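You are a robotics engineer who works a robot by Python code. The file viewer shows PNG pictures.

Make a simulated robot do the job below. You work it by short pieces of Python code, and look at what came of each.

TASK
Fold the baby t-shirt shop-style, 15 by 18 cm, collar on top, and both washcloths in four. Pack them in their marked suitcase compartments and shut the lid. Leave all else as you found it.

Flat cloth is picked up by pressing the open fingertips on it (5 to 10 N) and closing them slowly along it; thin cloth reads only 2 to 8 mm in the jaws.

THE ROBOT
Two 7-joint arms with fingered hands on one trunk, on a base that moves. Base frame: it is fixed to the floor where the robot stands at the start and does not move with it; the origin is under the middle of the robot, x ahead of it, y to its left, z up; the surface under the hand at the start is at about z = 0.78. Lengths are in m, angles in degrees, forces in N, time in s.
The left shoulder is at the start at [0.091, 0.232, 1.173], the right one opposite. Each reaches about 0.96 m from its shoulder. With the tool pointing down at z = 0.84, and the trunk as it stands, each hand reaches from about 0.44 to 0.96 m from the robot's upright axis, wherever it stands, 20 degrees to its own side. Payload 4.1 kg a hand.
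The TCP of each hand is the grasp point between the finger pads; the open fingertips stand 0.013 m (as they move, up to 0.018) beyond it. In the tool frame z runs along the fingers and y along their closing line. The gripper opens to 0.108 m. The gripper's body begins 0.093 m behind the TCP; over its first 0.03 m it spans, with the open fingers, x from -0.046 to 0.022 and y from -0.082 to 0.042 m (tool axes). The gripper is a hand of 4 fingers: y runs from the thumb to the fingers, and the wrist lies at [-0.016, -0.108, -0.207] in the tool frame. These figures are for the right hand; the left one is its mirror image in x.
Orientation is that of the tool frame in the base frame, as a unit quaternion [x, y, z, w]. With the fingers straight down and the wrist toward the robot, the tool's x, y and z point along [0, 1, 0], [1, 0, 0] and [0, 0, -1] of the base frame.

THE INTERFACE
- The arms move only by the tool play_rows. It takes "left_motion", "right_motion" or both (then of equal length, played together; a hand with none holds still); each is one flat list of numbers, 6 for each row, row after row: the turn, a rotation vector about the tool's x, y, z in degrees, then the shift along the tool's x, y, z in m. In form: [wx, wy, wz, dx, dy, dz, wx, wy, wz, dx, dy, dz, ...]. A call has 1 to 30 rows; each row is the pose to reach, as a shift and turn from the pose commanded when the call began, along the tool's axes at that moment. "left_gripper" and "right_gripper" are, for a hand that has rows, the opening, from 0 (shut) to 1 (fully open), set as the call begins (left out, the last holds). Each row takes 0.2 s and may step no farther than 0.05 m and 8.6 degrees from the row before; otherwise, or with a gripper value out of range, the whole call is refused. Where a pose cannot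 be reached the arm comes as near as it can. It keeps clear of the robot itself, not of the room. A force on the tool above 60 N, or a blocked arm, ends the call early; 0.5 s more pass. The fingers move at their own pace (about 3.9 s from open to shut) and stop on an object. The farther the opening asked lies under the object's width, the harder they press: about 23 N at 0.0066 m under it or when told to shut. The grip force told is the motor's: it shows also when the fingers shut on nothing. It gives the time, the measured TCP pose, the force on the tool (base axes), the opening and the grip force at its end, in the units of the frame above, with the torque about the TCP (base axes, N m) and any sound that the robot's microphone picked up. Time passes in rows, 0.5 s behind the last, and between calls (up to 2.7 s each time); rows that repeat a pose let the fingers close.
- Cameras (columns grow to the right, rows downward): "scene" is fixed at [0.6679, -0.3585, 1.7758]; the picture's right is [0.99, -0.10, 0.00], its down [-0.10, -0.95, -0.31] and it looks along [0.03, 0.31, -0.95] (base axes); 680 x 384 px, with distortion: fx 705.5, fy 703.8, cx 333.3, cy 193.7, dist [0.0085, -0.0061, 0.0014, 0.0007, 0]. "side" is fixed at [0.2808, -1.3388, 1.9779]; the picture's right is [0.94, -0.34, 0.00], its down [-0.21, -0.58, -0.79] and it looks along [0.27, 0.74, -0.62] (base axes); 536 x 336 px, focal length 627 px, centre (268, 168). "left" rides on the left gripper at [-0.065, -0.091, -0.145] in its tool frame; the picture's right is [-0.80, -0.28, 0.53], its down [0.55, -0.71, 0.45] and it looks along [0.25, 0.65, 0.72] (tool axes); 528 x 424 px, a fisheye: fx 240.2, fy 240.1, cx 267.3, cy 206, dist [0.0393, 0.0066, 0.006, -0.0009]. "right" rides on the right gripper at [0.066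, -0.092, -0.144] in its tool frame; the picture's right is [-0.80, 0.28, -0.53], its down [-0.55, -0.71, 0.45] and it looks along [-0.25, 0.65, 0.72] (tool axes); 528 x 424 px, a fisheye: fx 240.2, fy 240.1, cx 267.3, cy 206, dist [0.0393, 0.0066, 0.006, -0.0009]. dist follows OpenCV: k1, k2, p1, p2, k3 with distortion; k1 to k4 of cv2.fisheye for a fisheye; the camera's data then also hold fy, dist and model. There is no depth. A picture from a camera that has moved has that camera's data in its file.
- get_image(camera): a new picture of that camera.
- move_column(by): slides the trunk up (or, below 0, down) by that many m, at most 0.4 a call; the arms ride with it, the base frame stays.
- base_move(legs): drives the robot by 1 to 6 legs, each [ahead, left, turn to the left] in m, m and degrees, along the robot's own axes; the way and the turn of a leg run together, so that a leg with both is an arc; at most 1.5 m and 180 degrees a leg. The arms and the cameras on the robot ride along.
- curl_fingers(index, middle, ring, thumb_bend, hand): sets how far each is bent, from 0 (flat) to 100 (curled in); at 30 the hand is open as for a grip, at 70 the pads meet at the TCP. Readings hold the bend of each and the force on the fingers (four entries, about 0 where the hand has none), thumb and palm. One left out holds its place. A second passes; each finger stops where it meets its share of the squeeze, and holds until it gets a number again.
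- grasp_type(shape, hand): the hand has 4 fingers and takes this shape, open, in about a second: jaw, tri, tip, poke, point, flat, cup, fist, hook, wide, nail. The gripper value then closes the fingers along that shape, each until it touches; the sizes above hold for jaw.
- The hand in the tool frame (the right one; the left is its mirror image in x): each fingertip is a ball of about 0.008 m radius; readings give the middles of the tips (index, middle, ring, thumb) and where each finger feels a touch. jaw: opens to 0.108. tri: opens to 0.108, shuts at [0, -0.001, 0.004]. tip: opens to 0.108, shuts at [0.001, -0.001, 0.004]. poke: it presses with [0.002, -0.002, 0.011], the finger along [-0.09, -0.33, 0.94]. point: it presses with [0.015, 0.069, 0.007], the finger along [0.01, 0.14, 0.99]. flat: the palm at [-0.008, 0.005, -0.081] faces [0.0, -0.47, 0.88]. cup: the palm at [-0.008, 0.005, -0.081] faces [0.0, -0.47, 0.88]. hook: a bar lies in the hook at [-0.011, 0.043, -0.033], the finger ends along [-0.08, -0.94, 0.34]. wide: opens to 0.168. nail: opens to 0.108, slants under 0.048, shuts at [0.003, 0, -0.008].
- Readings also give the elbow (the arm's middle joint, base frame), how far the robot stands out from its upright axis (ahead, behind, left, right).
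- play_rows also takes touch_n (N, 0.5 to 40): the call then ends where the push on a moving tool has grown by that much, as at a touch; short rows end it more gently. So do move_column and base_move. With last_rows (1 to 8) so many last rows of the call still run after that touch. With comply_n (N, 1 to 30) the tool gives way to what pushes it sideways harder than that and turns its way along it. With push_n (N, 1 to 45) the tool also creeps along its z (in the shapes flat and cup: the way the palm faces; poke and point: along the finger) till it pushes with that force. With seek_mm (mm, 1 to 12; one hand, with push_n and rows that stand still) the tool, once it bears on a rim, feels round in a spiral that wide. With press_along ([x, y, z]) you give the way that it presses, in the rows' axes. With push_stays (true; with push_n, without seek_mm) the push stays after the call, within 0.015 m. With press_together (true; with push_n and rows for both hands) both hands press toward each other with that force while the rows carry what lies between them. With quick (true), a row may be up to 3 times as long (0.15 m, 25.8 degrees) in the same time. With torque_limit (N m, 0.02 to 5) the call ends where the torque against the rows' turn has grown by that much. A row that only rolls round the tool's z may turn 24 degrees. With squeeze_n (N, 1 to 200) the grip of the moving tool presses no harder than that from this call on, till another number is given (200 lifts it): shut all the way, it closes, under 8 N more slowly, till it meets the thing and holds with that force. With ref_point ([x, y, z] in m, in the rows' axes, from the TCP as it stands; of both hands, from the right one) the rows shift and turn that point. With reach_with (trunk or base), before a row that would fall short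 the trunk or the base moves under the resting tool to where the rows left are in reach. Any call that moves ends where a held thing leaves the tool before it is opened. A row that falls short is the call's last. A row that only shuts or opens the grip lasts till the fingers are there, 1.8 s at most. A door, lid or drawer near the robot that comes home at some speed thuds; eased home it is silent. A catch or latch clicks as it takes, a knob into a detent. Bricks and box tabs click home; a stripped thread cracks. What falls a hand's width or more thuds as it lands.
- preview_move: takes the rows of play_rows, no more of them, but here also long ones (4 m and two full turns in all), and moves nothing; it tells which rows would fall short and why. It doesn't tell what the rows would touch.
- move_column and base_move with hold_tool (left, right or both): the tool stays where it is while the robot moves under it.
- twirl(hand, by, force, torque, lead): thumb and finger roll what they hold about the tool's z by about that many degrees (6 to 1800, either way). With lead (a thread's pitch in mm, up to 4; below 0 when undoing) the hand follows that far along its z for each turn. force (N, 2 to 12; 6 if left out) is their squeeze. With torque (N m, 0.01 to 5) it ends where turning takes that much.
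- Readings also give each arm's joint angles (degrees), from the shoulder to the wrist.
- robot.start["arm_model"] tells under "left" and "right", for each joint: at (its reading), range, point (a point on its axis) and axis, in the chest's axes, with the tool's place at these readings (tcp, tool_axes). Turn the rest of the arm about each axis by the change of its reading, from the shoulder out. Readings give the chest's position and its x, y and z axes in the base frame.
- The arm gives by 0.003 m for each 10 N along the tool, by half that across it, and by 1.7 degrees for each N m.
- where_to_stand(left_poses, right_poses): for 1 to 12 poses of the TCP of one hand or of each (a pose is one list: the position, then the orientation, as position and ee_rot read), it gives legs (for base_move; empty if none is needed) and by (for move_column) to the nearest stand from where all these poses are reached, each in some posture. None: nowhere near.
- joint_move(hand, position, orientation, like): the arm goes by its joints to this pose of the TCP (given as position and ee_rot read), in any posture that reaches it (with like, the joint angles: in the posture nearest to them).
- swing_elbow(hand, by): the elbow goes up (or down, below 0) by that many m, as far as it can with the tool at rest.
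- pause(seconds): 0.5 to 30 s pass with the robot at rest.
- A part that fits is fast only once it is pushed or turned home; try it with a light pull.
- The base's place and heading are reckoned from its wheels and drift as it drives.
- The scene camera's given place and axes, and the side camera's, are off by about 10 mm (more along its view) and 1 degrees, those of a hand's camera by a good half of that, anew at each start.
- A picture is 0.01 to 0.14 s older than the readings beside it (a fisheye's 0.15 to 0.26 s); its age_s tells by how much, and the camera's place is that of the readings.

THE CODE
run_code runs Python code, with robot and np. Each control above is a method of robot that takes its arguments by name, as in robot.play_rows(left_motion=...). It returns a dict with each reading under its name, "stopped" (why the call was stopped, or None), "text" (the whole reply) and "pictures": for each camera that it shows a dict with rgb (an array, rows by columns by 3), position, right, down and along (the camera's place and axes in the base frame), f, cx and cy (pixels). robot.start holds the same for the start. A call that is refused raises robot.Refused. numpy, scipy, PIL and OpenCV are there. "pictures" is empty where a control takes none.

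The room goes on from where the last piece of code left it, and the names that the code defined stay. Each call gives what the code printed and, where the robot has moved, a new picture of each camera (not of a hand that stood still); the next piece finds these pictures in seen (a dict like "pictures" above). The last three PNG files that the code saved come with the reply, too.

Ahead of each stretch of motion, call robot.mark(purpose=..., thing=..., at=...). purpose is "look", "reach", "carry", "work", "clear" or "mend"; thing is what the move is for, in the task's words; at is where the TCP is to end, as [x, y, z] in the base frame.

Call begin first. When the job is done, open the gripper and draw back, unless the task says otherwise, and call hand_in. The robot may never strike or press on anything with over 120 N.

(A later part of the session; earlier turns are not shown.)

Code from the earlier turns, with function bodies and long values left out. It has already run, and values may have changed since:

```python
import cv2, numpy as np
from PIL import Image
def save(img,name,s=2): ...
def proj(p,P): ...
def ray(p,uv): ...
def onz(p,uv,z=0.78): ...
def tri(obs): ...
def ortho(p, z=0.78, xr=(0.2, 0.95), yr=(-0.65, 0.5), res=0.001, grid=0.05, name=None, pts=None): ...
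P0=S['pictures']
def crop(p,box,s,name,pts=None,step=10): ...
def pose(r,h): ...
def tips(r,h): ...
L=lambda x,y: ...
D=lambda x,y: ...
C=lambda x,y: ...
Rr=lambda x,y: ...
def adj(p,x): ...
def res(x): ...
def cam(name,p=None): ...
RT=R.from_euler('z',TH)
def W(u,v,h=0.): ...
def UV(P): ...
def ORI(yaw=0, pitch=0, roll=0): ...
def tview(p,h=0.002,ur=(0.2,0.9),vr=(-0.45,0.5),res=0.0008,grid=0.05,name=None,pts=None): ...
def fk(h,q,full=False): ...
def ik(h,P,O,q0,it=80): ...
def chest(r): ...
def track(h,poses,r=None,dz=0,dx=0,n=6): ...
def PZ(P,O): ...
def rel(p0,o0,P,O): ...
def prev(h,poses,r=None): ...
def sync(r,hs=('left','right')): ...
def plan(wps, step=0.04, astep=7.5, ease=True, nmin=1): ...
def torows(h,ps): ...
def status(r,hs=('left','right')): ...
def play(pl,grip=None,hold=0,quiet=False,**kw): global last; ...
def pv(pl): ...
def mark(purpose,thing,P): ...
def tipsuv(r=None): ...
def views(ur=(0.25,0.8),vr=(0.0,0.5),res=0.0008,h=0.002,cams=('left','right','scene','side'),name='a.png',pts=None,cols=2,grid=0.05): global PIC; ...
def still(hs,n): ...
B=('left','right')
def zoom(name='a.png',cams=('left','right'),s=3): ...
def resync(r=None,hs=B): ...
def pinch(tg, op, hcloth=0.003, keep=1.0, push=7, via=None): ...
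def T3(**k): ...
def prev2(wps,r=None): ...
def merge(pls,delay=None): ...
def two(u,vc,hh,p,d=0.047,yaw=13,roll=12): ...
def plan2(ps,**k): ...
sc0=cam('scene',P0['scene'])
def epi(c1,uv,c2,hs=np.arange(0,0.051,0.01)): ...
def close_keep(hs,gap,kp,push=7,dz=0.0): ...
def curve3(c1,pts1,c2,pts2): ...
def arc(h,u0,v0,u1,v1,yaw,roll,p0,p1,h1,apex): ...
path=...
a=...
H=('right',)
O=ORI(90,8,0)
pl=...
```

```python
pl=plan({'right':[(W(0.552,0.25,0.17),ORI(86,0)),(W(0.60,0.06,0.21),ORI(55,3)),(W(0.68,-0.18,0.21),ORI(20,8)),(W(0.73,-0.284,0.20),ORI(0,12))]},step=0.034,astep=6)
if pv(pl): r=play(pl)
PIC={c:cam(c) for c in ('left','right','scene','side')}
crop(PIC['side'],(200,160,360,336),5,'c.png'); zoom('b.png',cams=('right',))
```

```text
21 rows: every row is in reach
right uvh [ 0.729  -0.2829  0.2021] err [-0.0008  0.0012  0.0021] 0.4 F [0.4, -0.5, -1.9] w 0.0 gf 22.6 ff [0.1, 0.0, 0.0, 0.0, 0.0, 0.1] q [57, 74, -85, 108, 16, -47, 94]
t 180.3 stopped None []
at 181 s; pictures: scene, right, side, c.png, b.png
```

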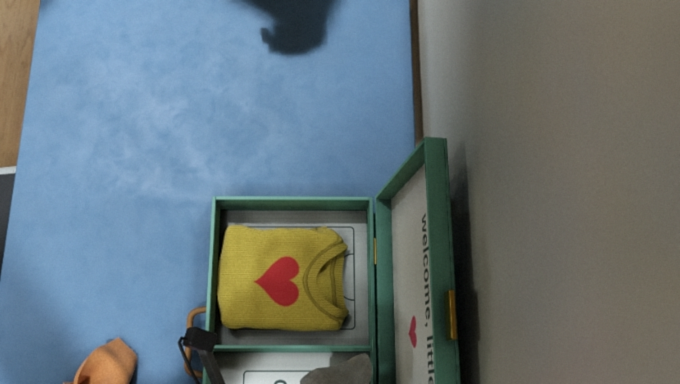

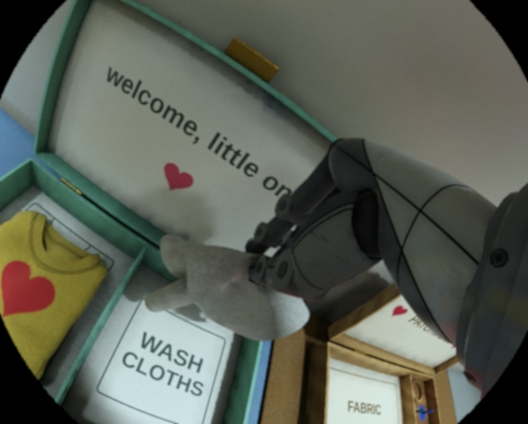

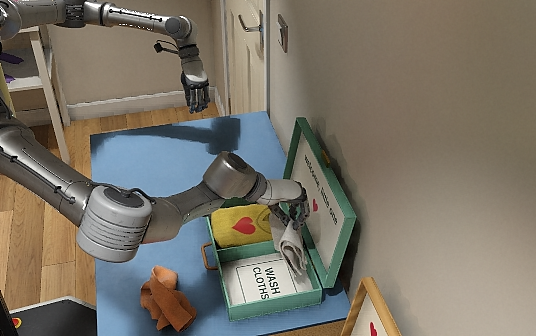

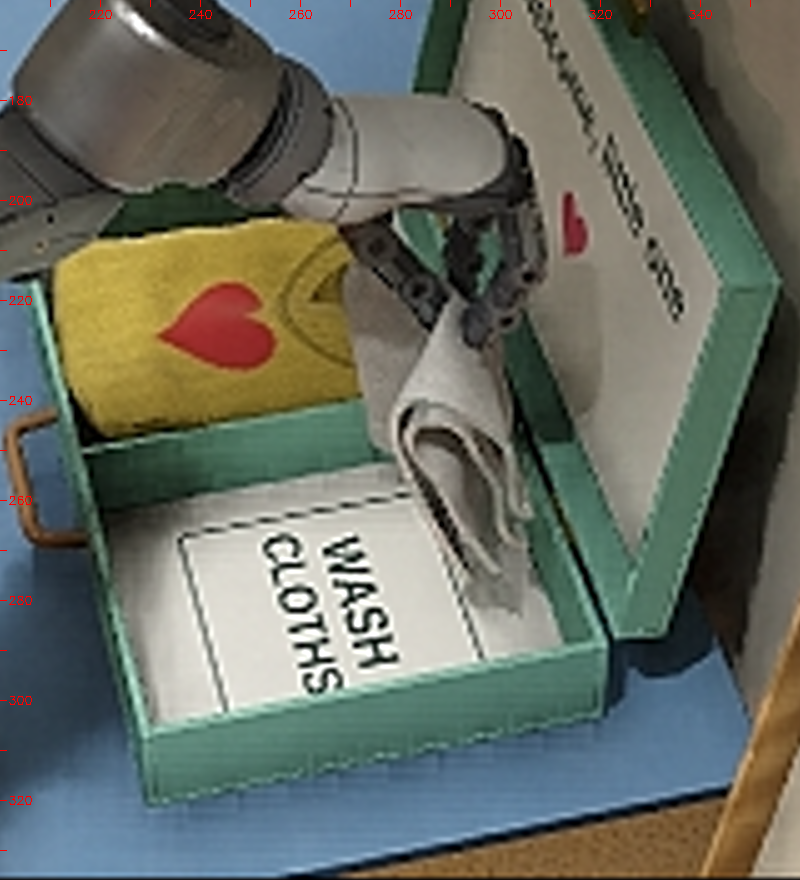

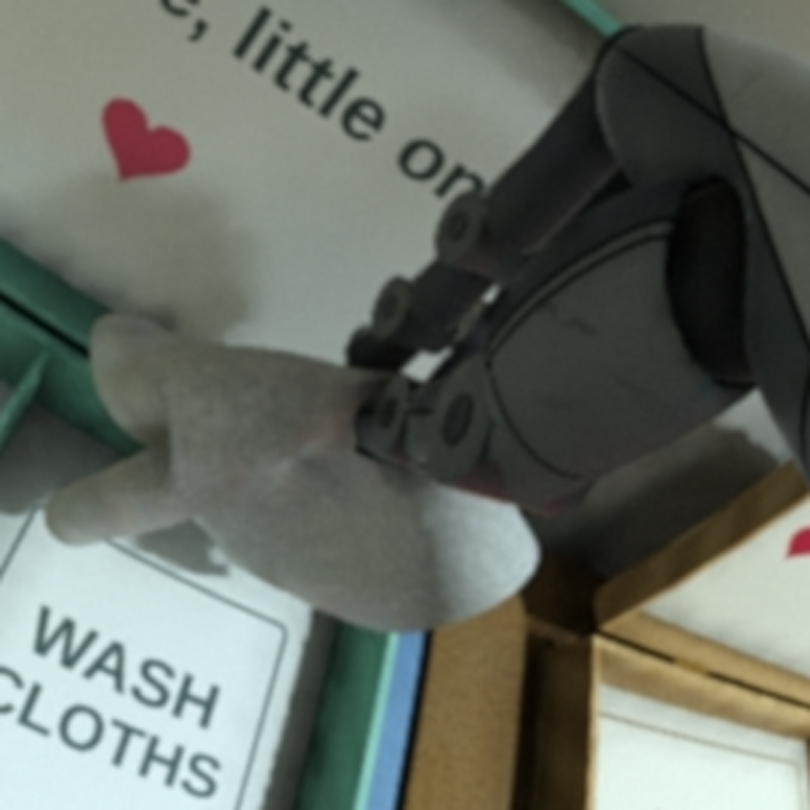

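```python
T3(right=(147,303),scene=(302,378),side=(275,249))
T3(right=(163,238),scene=(368,358))
T3(right=(309,315),side=(283,240))
def onv(p,uv,v):
    dv=RT.inv().apply(ray(p,uv)); o=UV(p['position']); return (o+(v-o[1])/dv[1]*dv).round(3)
for uv in [(293,276),(299,274),(305,263)]: print(onv(PIC['side'],uv,-0.335),onv(PIC['side'],uv,-0.32))
crop(PIC['scene'],(280,330,400,384),8,'a.png')
```

```text
[ 0.6944 -0.2332  0.0695] [[0.5, 10.6], [10.3, -0.8], [-2.1, -1.9]]
[ 0.7636 -0.2099  0.1023] [[1.5, 1.1], [0.1, -1.7]]
[ 0.6972 -0.3316  0.1941] [[-1.4, 6.8], [1.9, -1.4]]
[ 0.718 -0.335  0.067] [ 0.723 -0.32   0.05 ]
[ 0.733 -0.335  0.071] [ 0.738 -0.32   0.053]
[ 0.747 -0.335  0.105] [ 0.752 -0.32   0.088]
at 181 s; pictures: a.png
```

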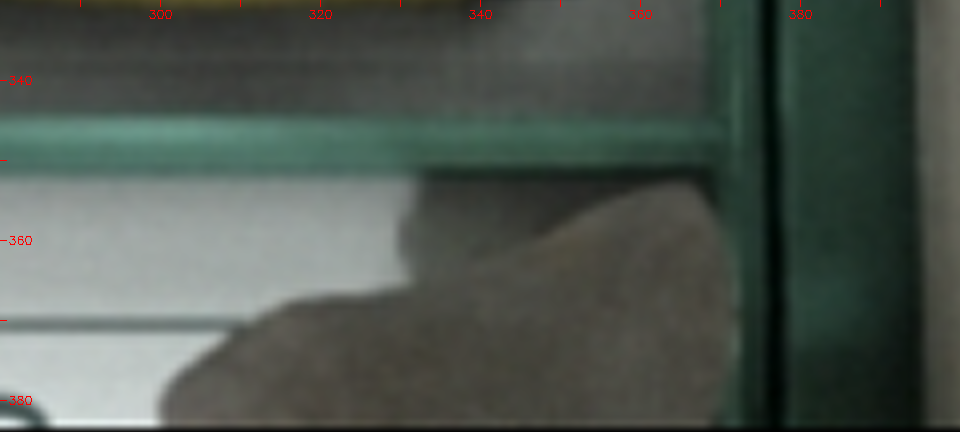

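```python
mark('carry','white washcloth',W(0.63,-0.287,0.04))
path=[(0.752,0.155,20),(0.750,0.139,22),(0.70,0.134,22),(0.66,0.120,20),(0.637,0.088,16),(0.628,0.05,12)]
pl=plan({'right':[(W(u,-0.287,hh),ORI(0,p)) for u,hh,p in path]},step=0.018,astep=5)
if pv(pl): r=play(pl)
PIC={c:cam(c) for c in ('left','right','scene','side')}
crop(PIC['side'],(200,190,340,330),6,'c.png'); zoom('b.png',cams=('right',)); crop(PIC['scene'],(200,320,400,384),6,'a.png')
```

```text
15 rows: every row is in reach
right uvh [ 0.6279 -0.2872  0.0521] err [-0.0001 -0.0002  0.0021] 0.6 F [0.2, 0.9, 1.1] w 0.0 gf 22.8 ff [0.0, 0.0, 0.0, 0.0, 0.0, 0.0] q [36, 68, -84, 105, -12, -48, 110]
t 185.5 stopped None []
at 185 s; pictures: scene, right, side, c.png, b.png, a.png
```

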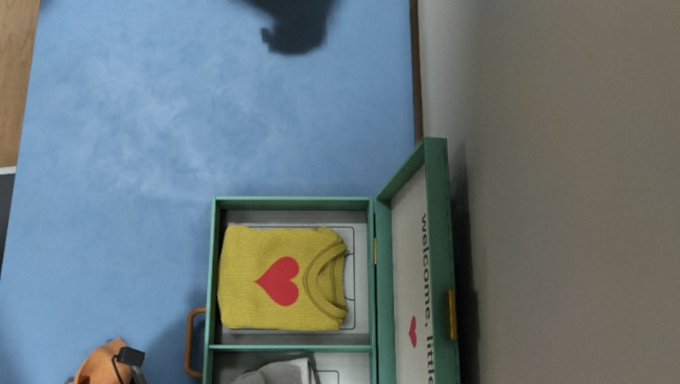

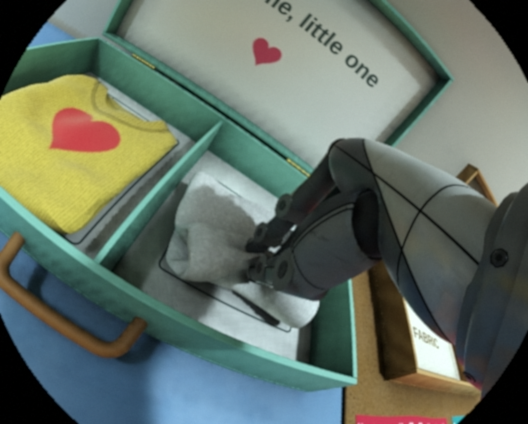

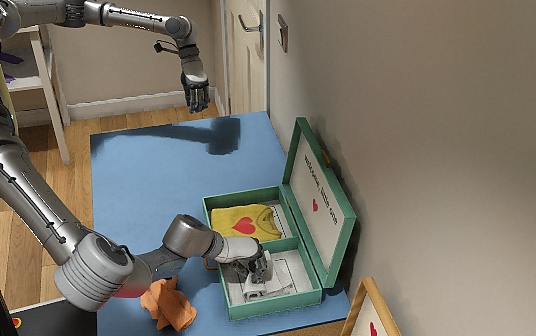

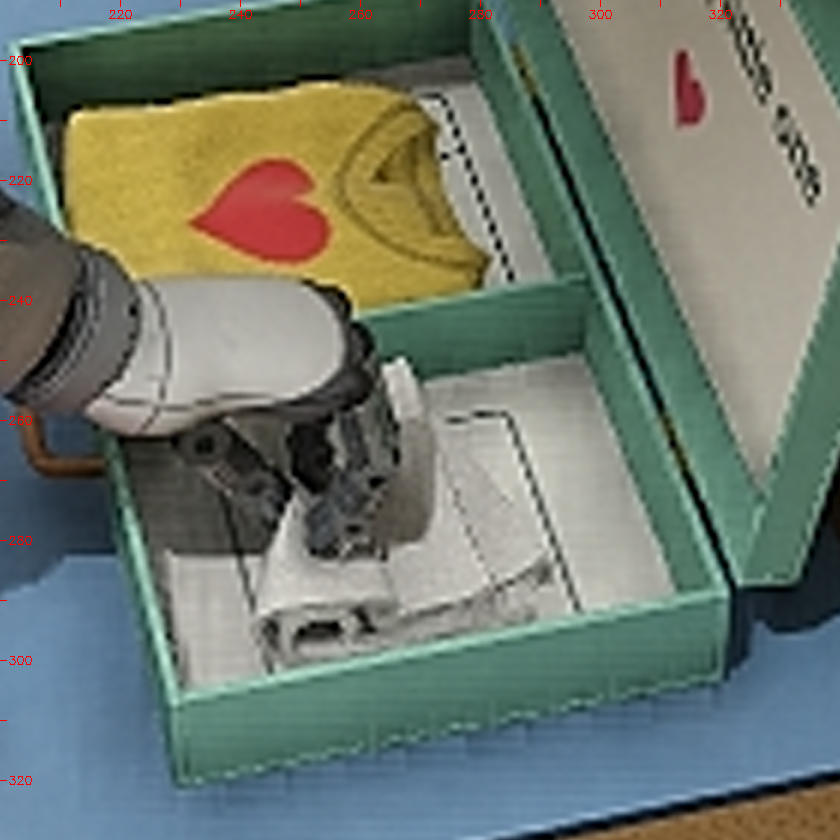

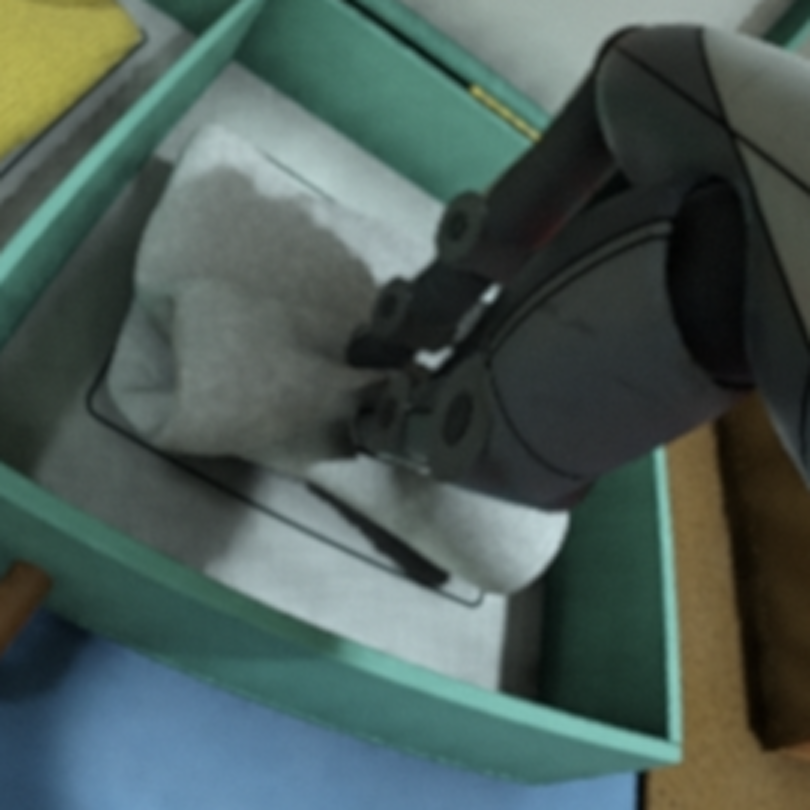

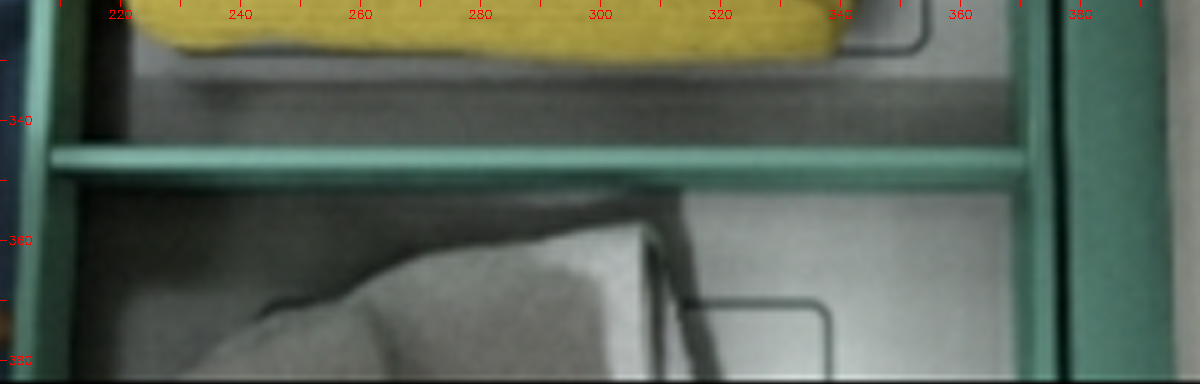

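```python
r=play(plan({'right':[(W(0.640,-0.287,0.037),ORI(0,10))]},step=0.007),quiet=True)
mark('clear','white washcloth',W(0.58,-0.29,0.13))
r=play(still(H,3),grip={'right':0.25},quiet=True)
pl=plan({'right':[(W(0.634,-0.287,0.08),ORI(0,9)),(W(0.58,-0.30,0.13),ORI(5,5))]},step=0.025)
if pv(pl): r=play(pl)
views(ur=(0.53,0.80),vr=(-0.41,-0.15),res=0.0004,h=0.02,cams=('right','side','scene'),cols=3); crop(PIC['side'],(200,220,340,330),7,'c.png'); crop(PIC['right'],(140,110,340,290),5,'b.png')
```

```text
6 rows: every row is in reach
right uvh [ 0.6008 -0.2939  0.1201] err [ 0.0213  0.0037 -0.0099] 1.9 F [1.7, -1.5, -0.8] w 0.0277 gf 0.0 ff [0.1, 0.0, 0.1, 0.0, 0.0, 0.0] q [43, 78, -86, 118, 2, -47, 101]
t 190.7 stopped stopped in row 5 (right hand): the held thing left the tool; the commanded pose is now the measured one []
at 191 s; pictures: scene, right, side, a.png, c.png, b.png
```

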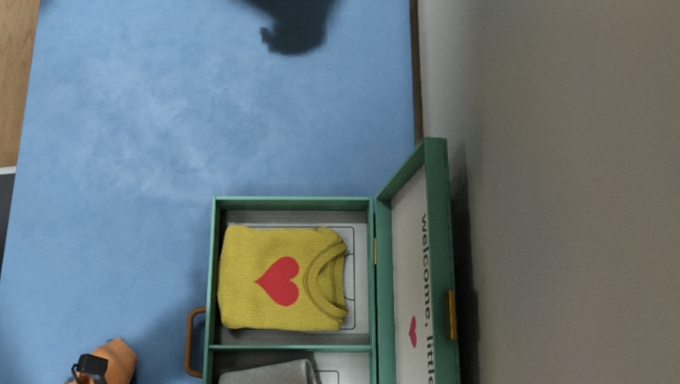

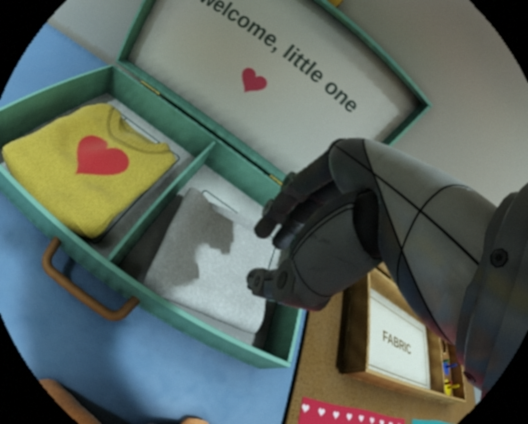

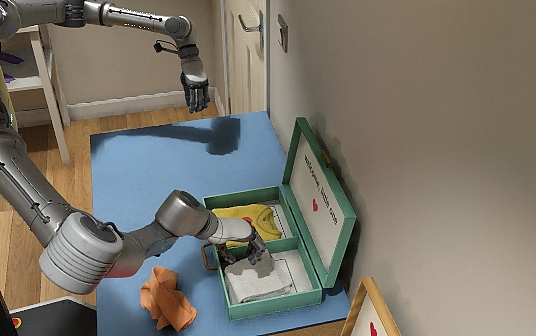

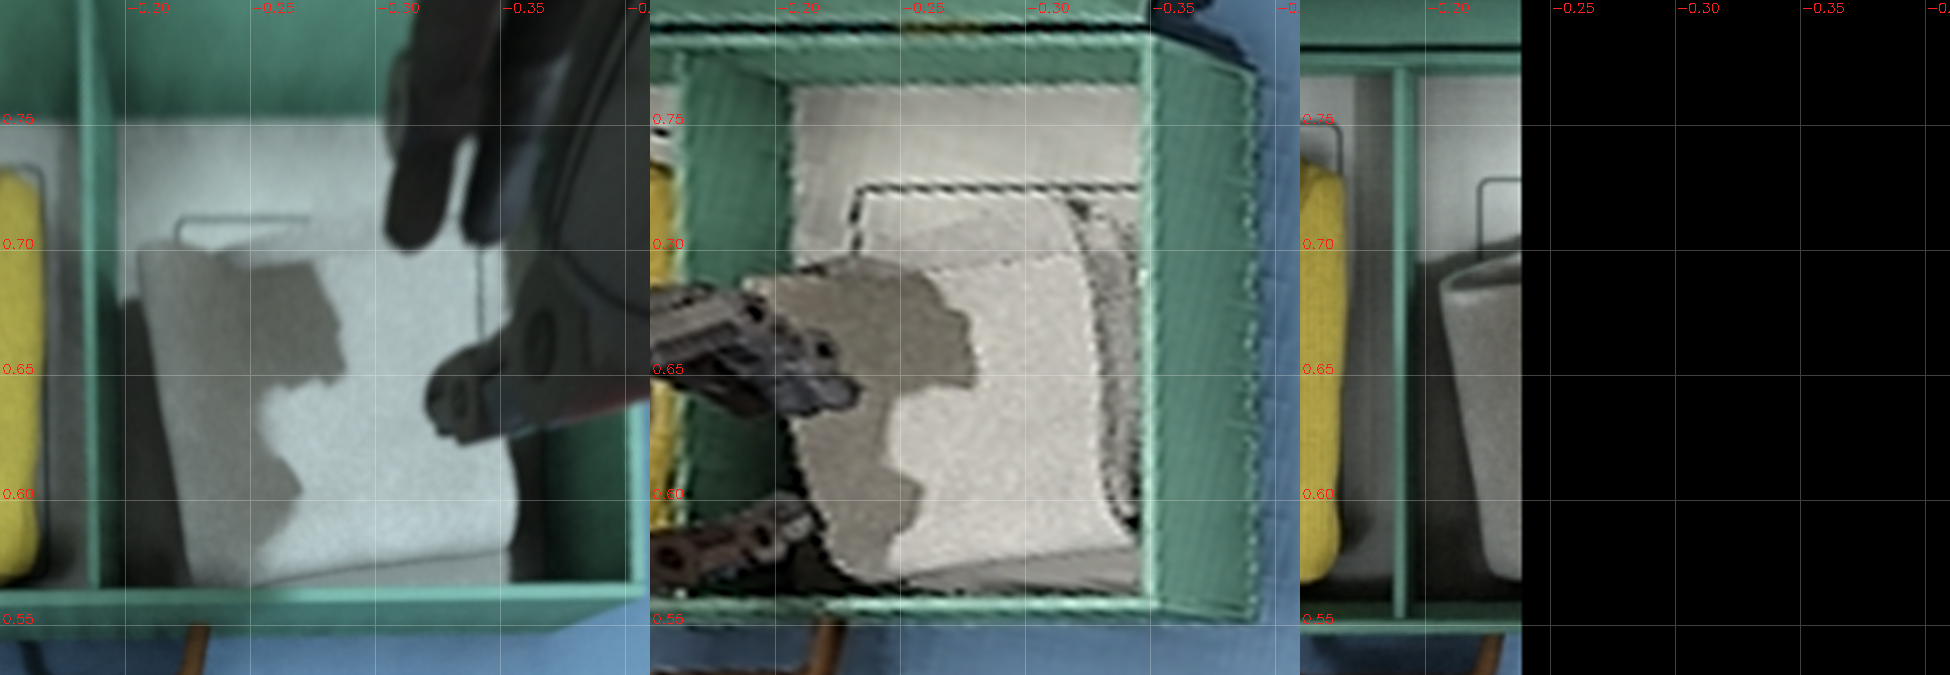

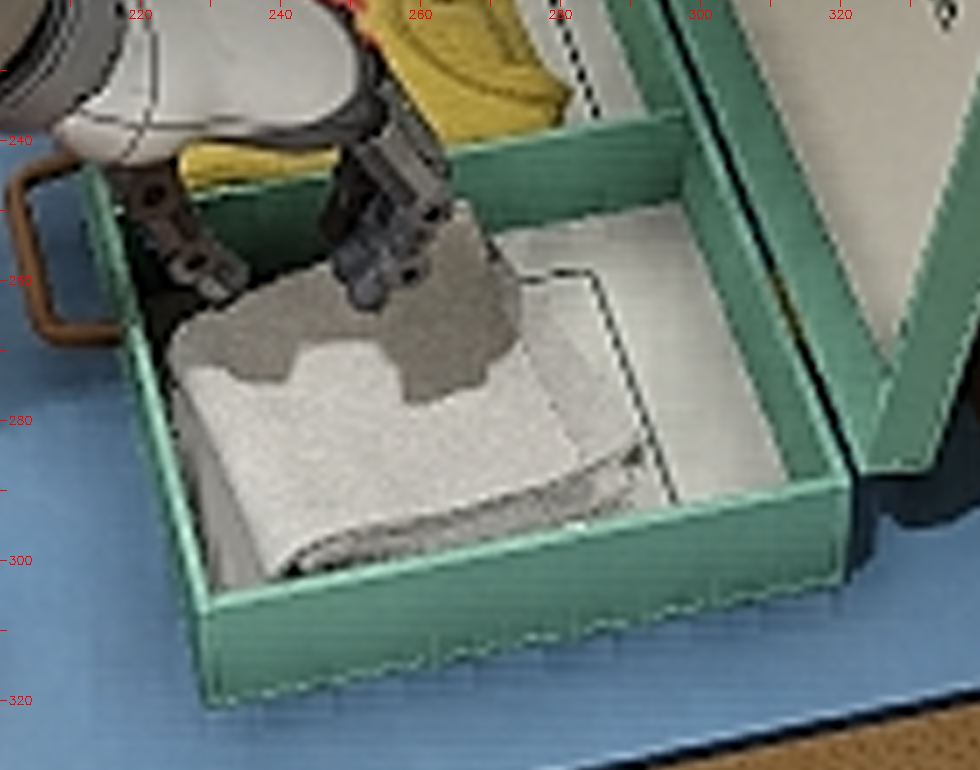

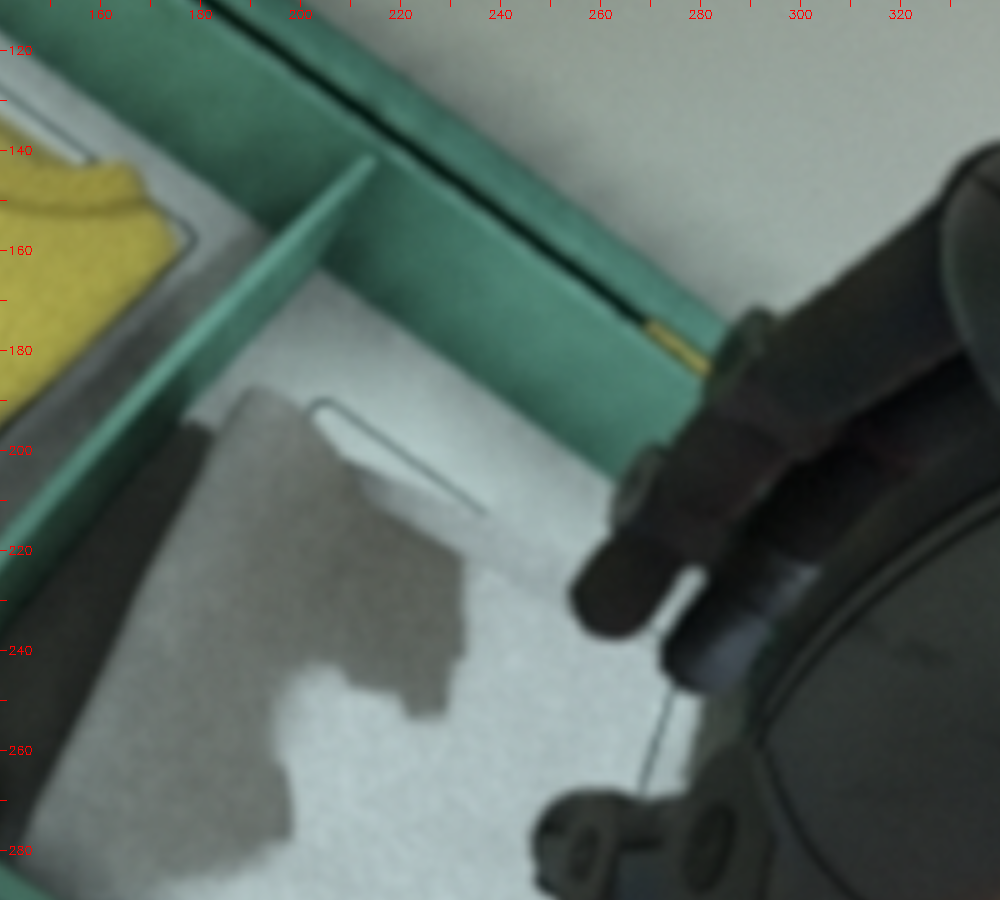

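```python
def avg(c,n=6):
    ps=[cam(c) for i in range(n)]; p=dict(ps[0]); p['rgb']=np.mean([q['rgb'].astype(float) for q in ps],0).round().astype(np.uint8); return p
def enh(im,lo=None,hi=None):
    im=im.astype(float); lo=lo if lo is not None else np.percentile(im,2); hi=hi if hi is not None else np.percentile(im,99.5); return np.clip((im-lo)/(hi-lo)*255,0,255).astype(np.uint8)
PIC['side']=avg('side'); PIC['right']=avg('right',4); PIC['scene']=avg('scene',3)
crop(enh(PIC['side']['rgb'],80,230),(220,244,305,310),14,'a.png',step=5)
crop(enh(PIC['right']['rgb'],40,210),(130,170,300,350),6,'b.png')
crop(enh(PIC['scene']['rgb'],20,190),(205,345,345,384),9,'c.png')
```

```text
at 191 s; pictures: a.png, b.png, c.png
```

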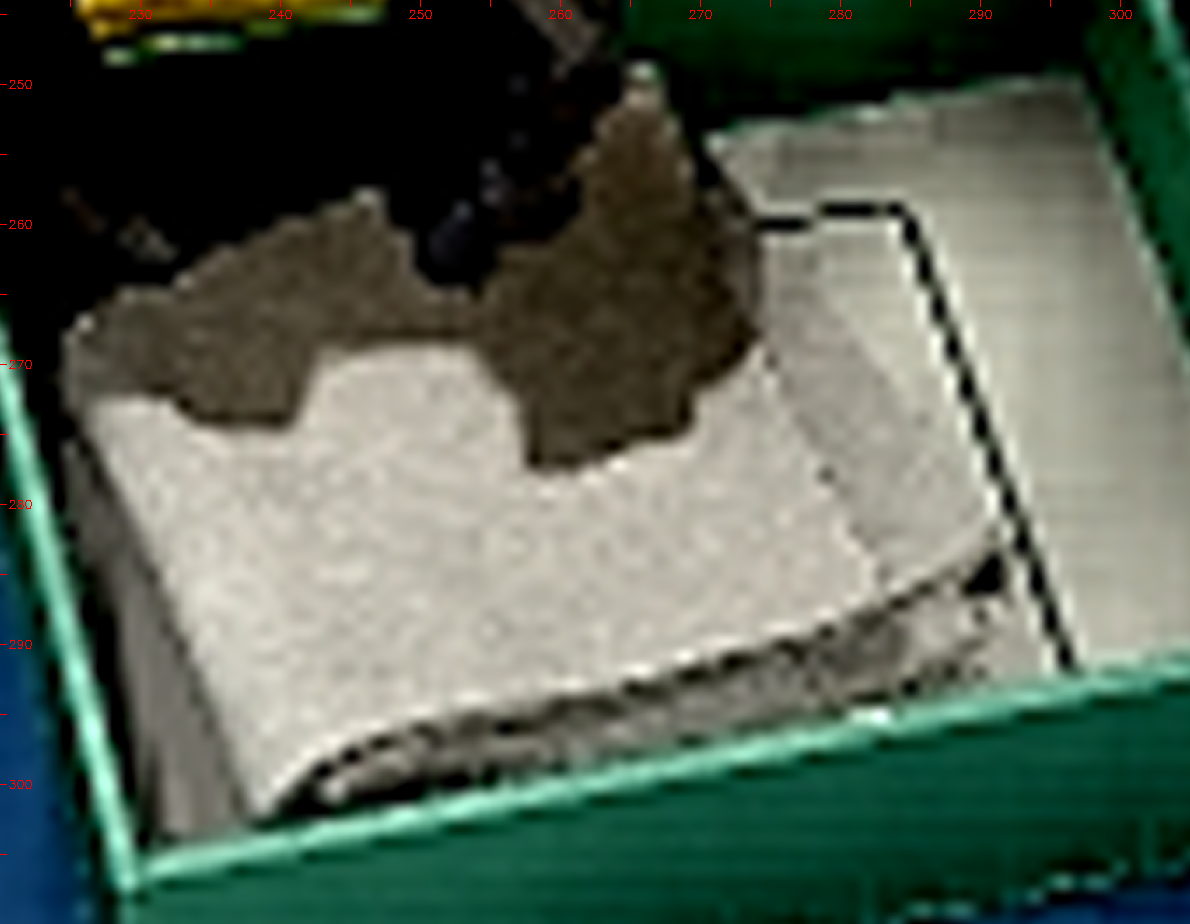

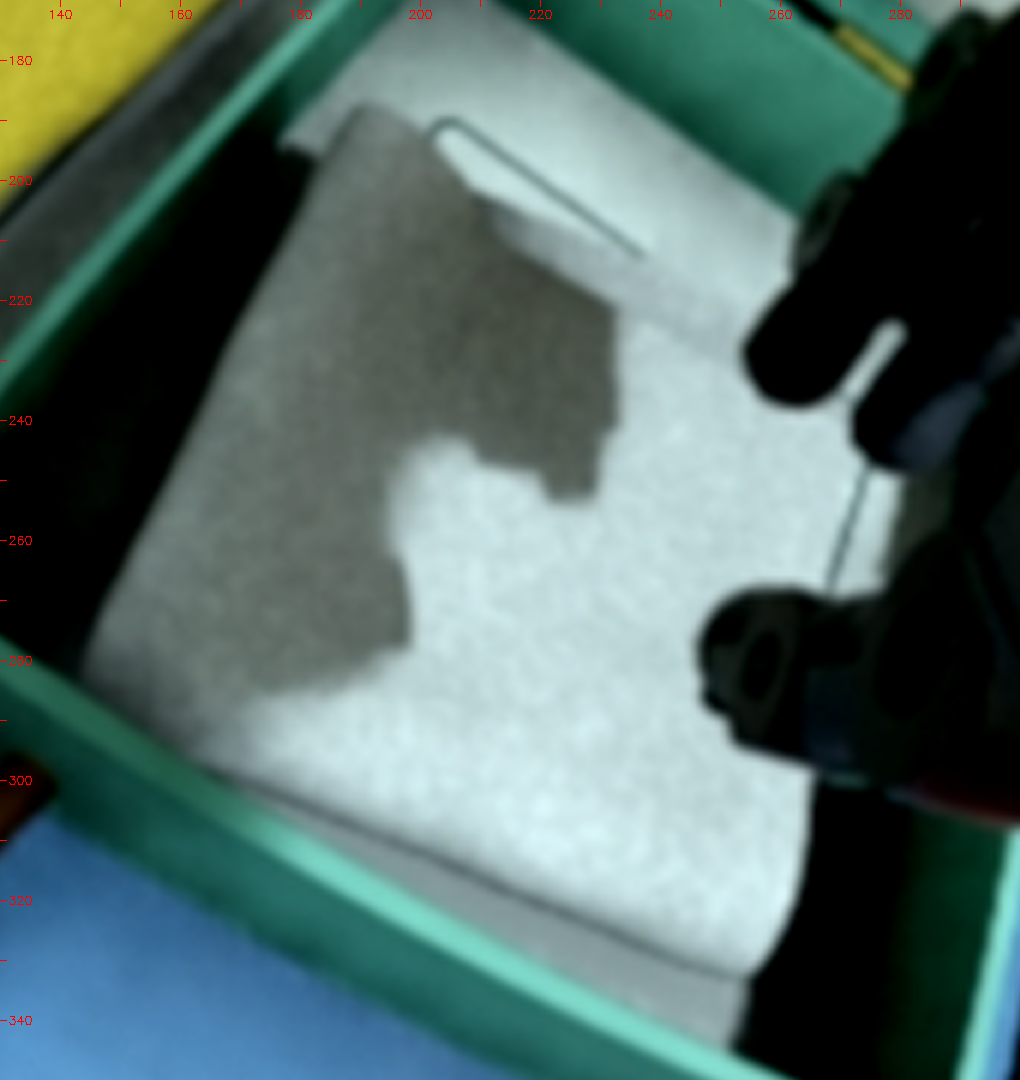

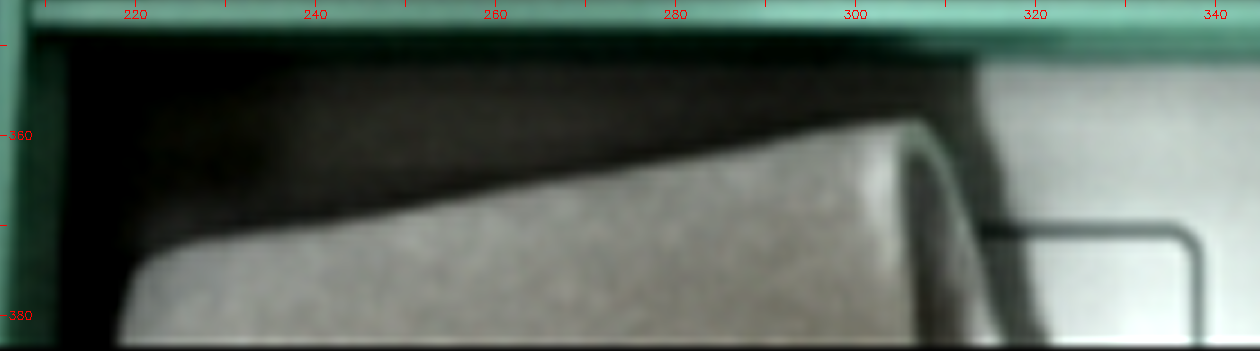

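```python
mark('mend','white washcloth',W(0.667,-0.295,0.033))
O=ORI(0,-10)
pl=plan({'right':[(W(0.637,-0.295,0.07),ORI(0,-7)),(W(0.642,-0.295,0.033),O)]},step=0.022)
if pv(pl):
    r=play(pl)
    r=play(plan({'right':[(W(0.667,-0.295,0.033),O)]},step=0.007))
    pl=plan({'right':[(W(0.667,-0.295,0.07),O),(W(0.60,-0.30,0.135),ORI(5,0))]},step=0.028); r=play(pl)
    PIC['side']=avg('side'); PIC['right']=avg('right',3); PIC['scene']=avg('scene',3)
    crop(enh(PIC['side']['rgb'],60,230),(220,244,305,310),12,'a.png',step=5)
    Image.fromarray(np.hstack([tview(PIC[c],0.02,(0.53,0.80),(-0.41,-0.15),0.0004) for c in ('right','side','scene')])).save('b.png')
```

```text
6 rows: every row is in reach
right uvh [ 0.6431 -0.2946  0.0341] err [0.0011 0.0003 0.0011] 0.3 F [0.2, -1.0, 3.2] w 0.0283 gf 0.1 ff [0.1, 0.1, 0.1, 0.0, 0.0, 0.0] q [52, 66, -94, 100, 32, -42, 86]
t 192.3 stopped None []
right uvh [ 0.6667 -0.2945  0.0343] err [-0.0002  0.0005  0.0013] 0.3 F [-2.9, 0.7, 3.6] w 0.0272 gf 0.0 ff [0.0, 0.0, 0.0, 0.1, 0.1, 0.0] q [54, 64, -94, 95, 36, -40, 83]
t 193.8 stopped None []
right uvh [ 0.6002 -0.2997  0.135 ] err [0.0002 0.0002 0.    ] 0.2 F [1.9, -0.2, 0.8] w 0.0288 gf 0.1 ff [0.1, 0.0, 0.1, 0.1, 0.0, 0.1] q [50, 80, -90, 120, 16, -45, 93]
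t 195.5 stopped None []
at 195 s; pictures: scene, right, side, a.png, b.png
```

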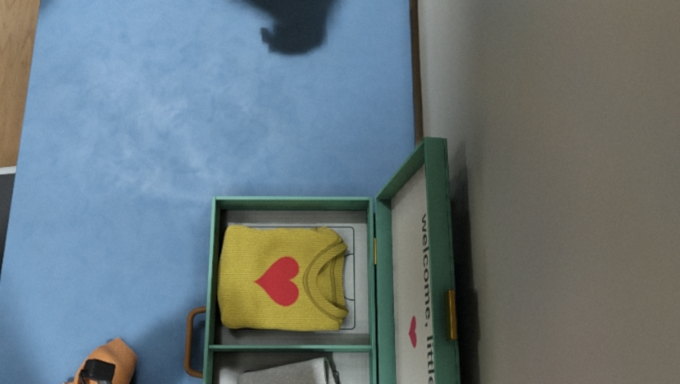

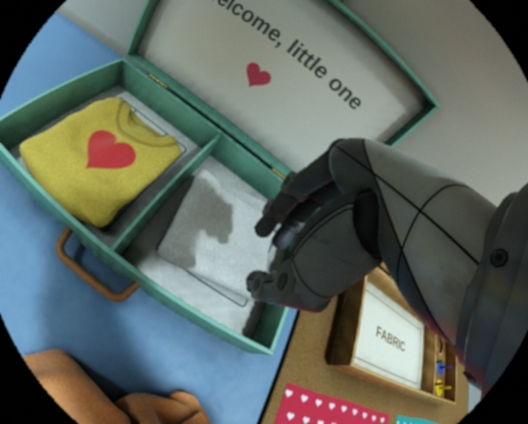

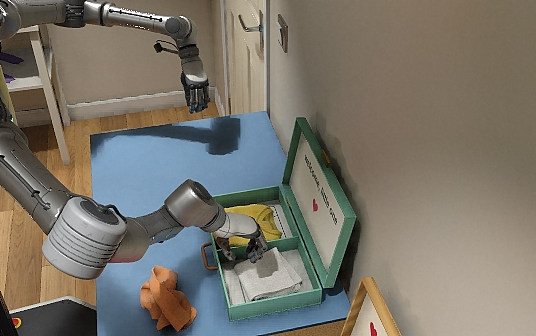

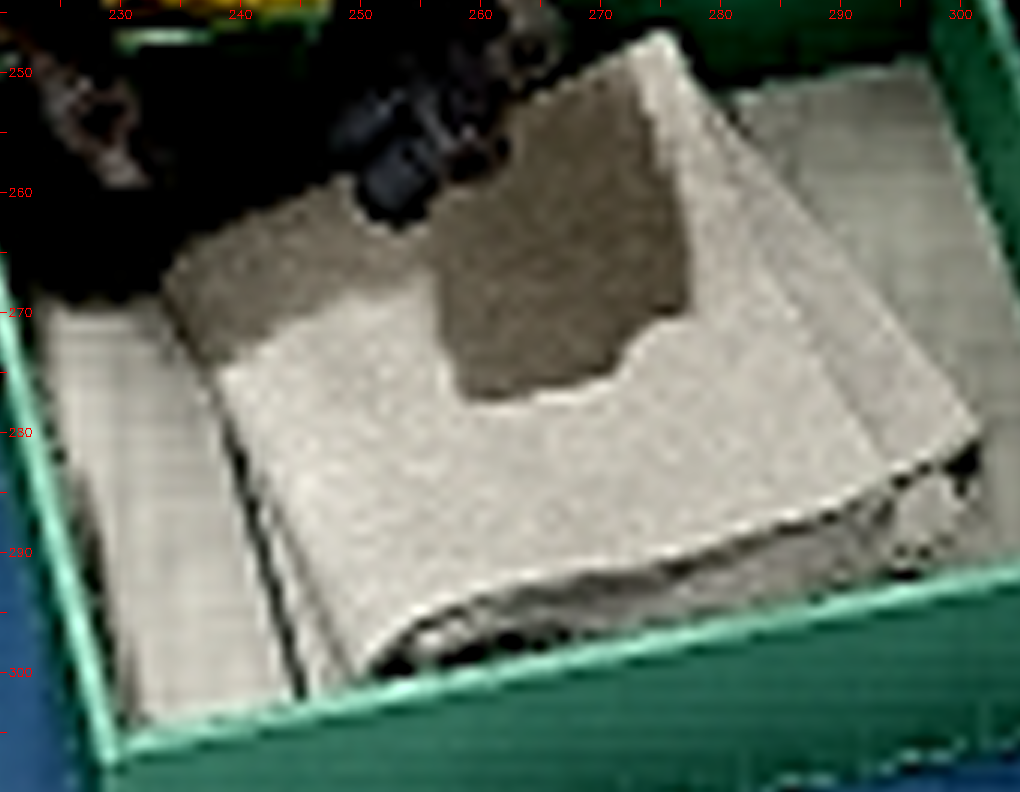

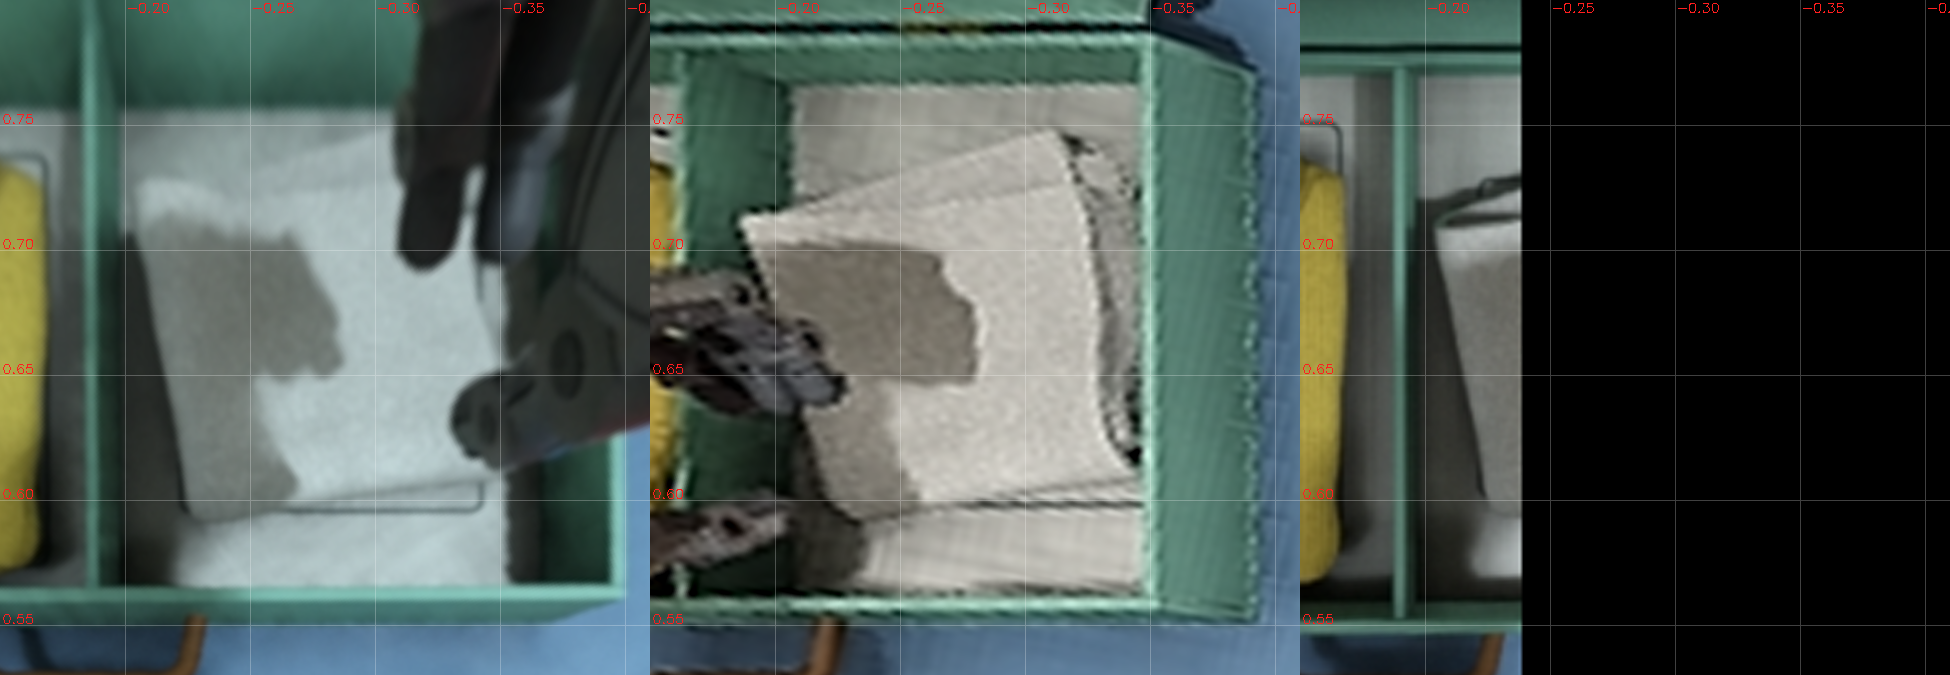

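```python
r0=cam('right',P0['right'])
crop(enh(r0['rgb'],20,240),(5,240,155,370),7,'a.png')
crop(enh(PIC['side']['rgb'],20,240),(130,258,205,336),12,'b.png',step=5)
Image.fromarray(np.hstack([tview(p,0.012,(0.28,0.52),(-0.42,-0.14),0.0004) for p in (r0,PIC['side'])])).save('c.png')
```

```text
at 195 s; pictures: a.png, b.png, c.png
```

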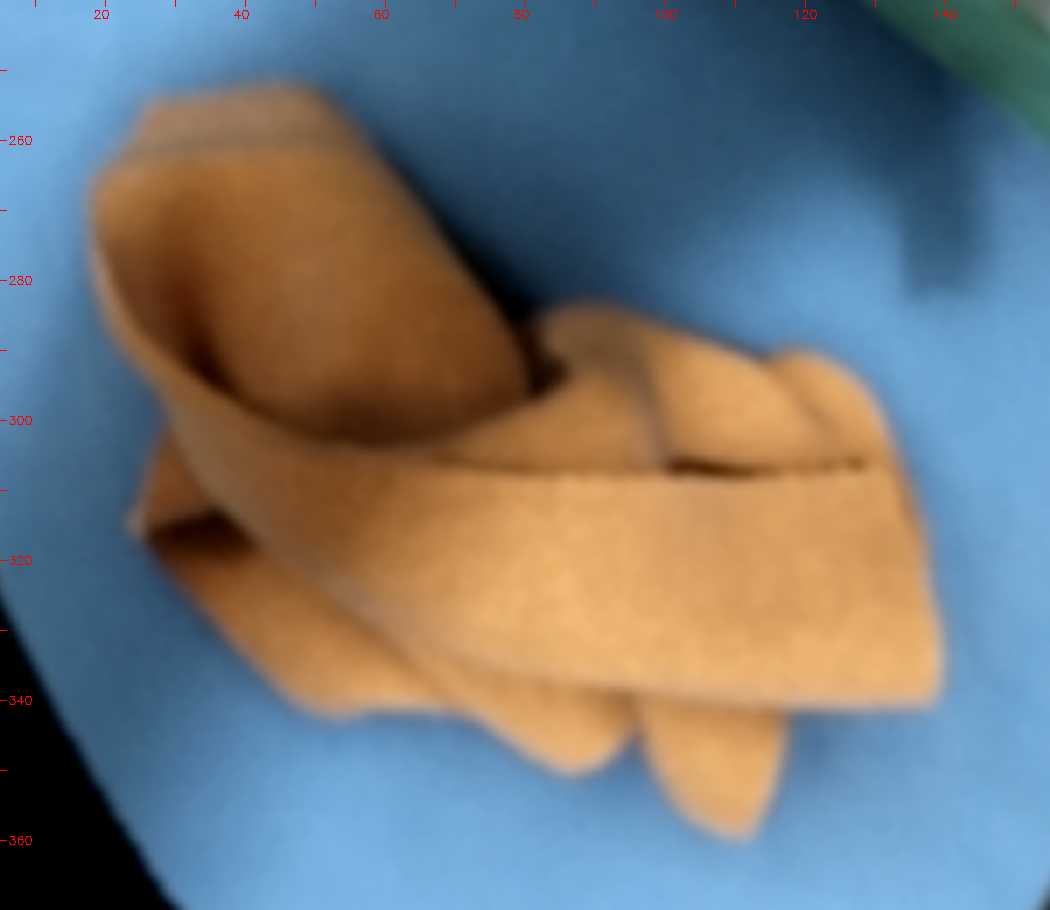

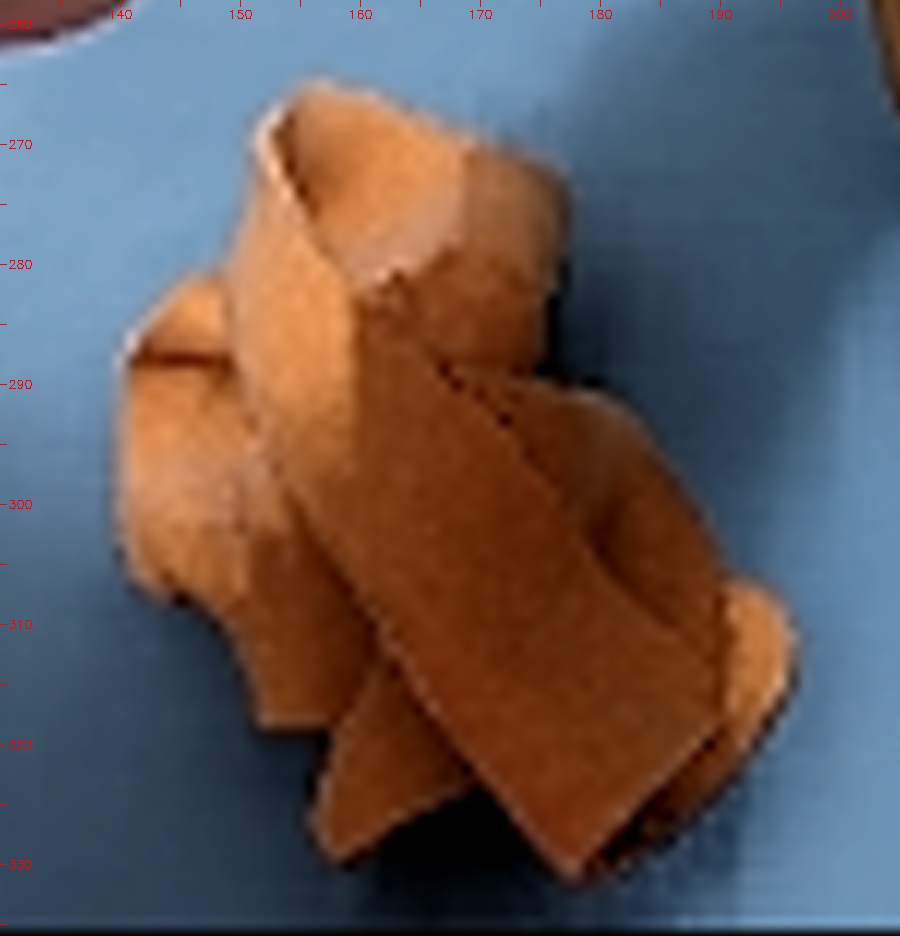

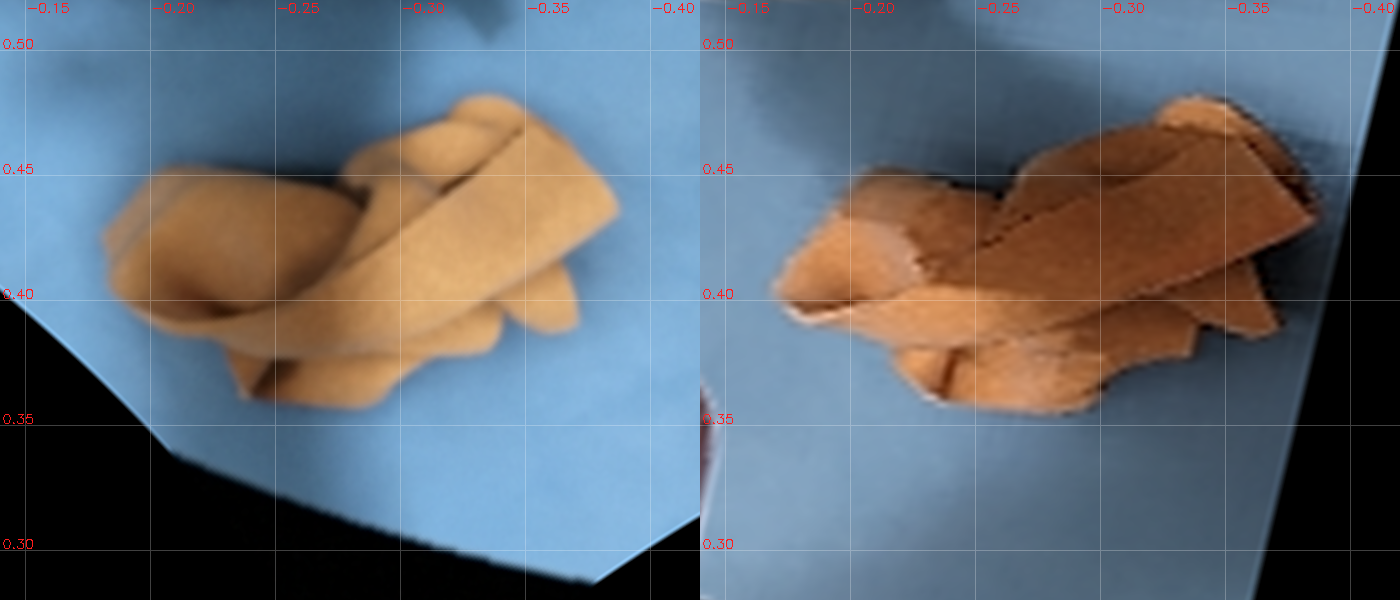

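```python
PIC['r0']=r0; PIC['sc0']=sc0; PIC['s0']=cam('side',P0['side']); PIC['left']=cam('left')
print('F tip'); T3(sc0=(119,337.5),r0=(26.5,255)); T3(sc0=(119,337.5),side=(156.5,265)); T3(sc0=(119,337.5),right=(24,353))
print('F lobe'); T3(sc0=(136,355),r0=(48,252),side=(176,272))
print('E'); T3(r0=(129,306),side=(190,318))
print('fold end'); T3(r0=(138,340),side=(178,331))
print('G'); T3(r0=(110,359),side=(158,330))
crop(enh(sc0['rgb'],20,220),(50,325,150,384),10,'a.png')
crop(enh(PIC['right']['rgb'],20,220),(10,330,230,424),5,'b.png')
```

```text
F tip
[ 4.257e-01 -1.759e-01  1.000e-04] [[-0.2, -0.1], [0.2, -0.0]]
[ 0.4163 -0.1732  0.0084] [[-8.4, -2.8], [4.6, 1.1]]
[ 0.4288 -0.177   0.0086] [[0.4, -0.0], [-0.3, 0.4]]
F lobe
[ 0.4519 -0.2002  0.0056] [[-0.6, -0.0], [-0.3, -0.1], [0.5, 0.1]]
E
[ 0.4674 -0.3487  0.0038] [[-0.8, 1.3], [1.0, -0.3]]
fold end
[ 0.4341 -0.3867  0.0136] [[-0.5, 0.7], [0.5, -0.1]]
G
[ 0.3889 -0.3685  0.0076] [[-0.1, 0.2], [0.1, -0.0]]
at 195 s; pictures: a.png, b.png
```

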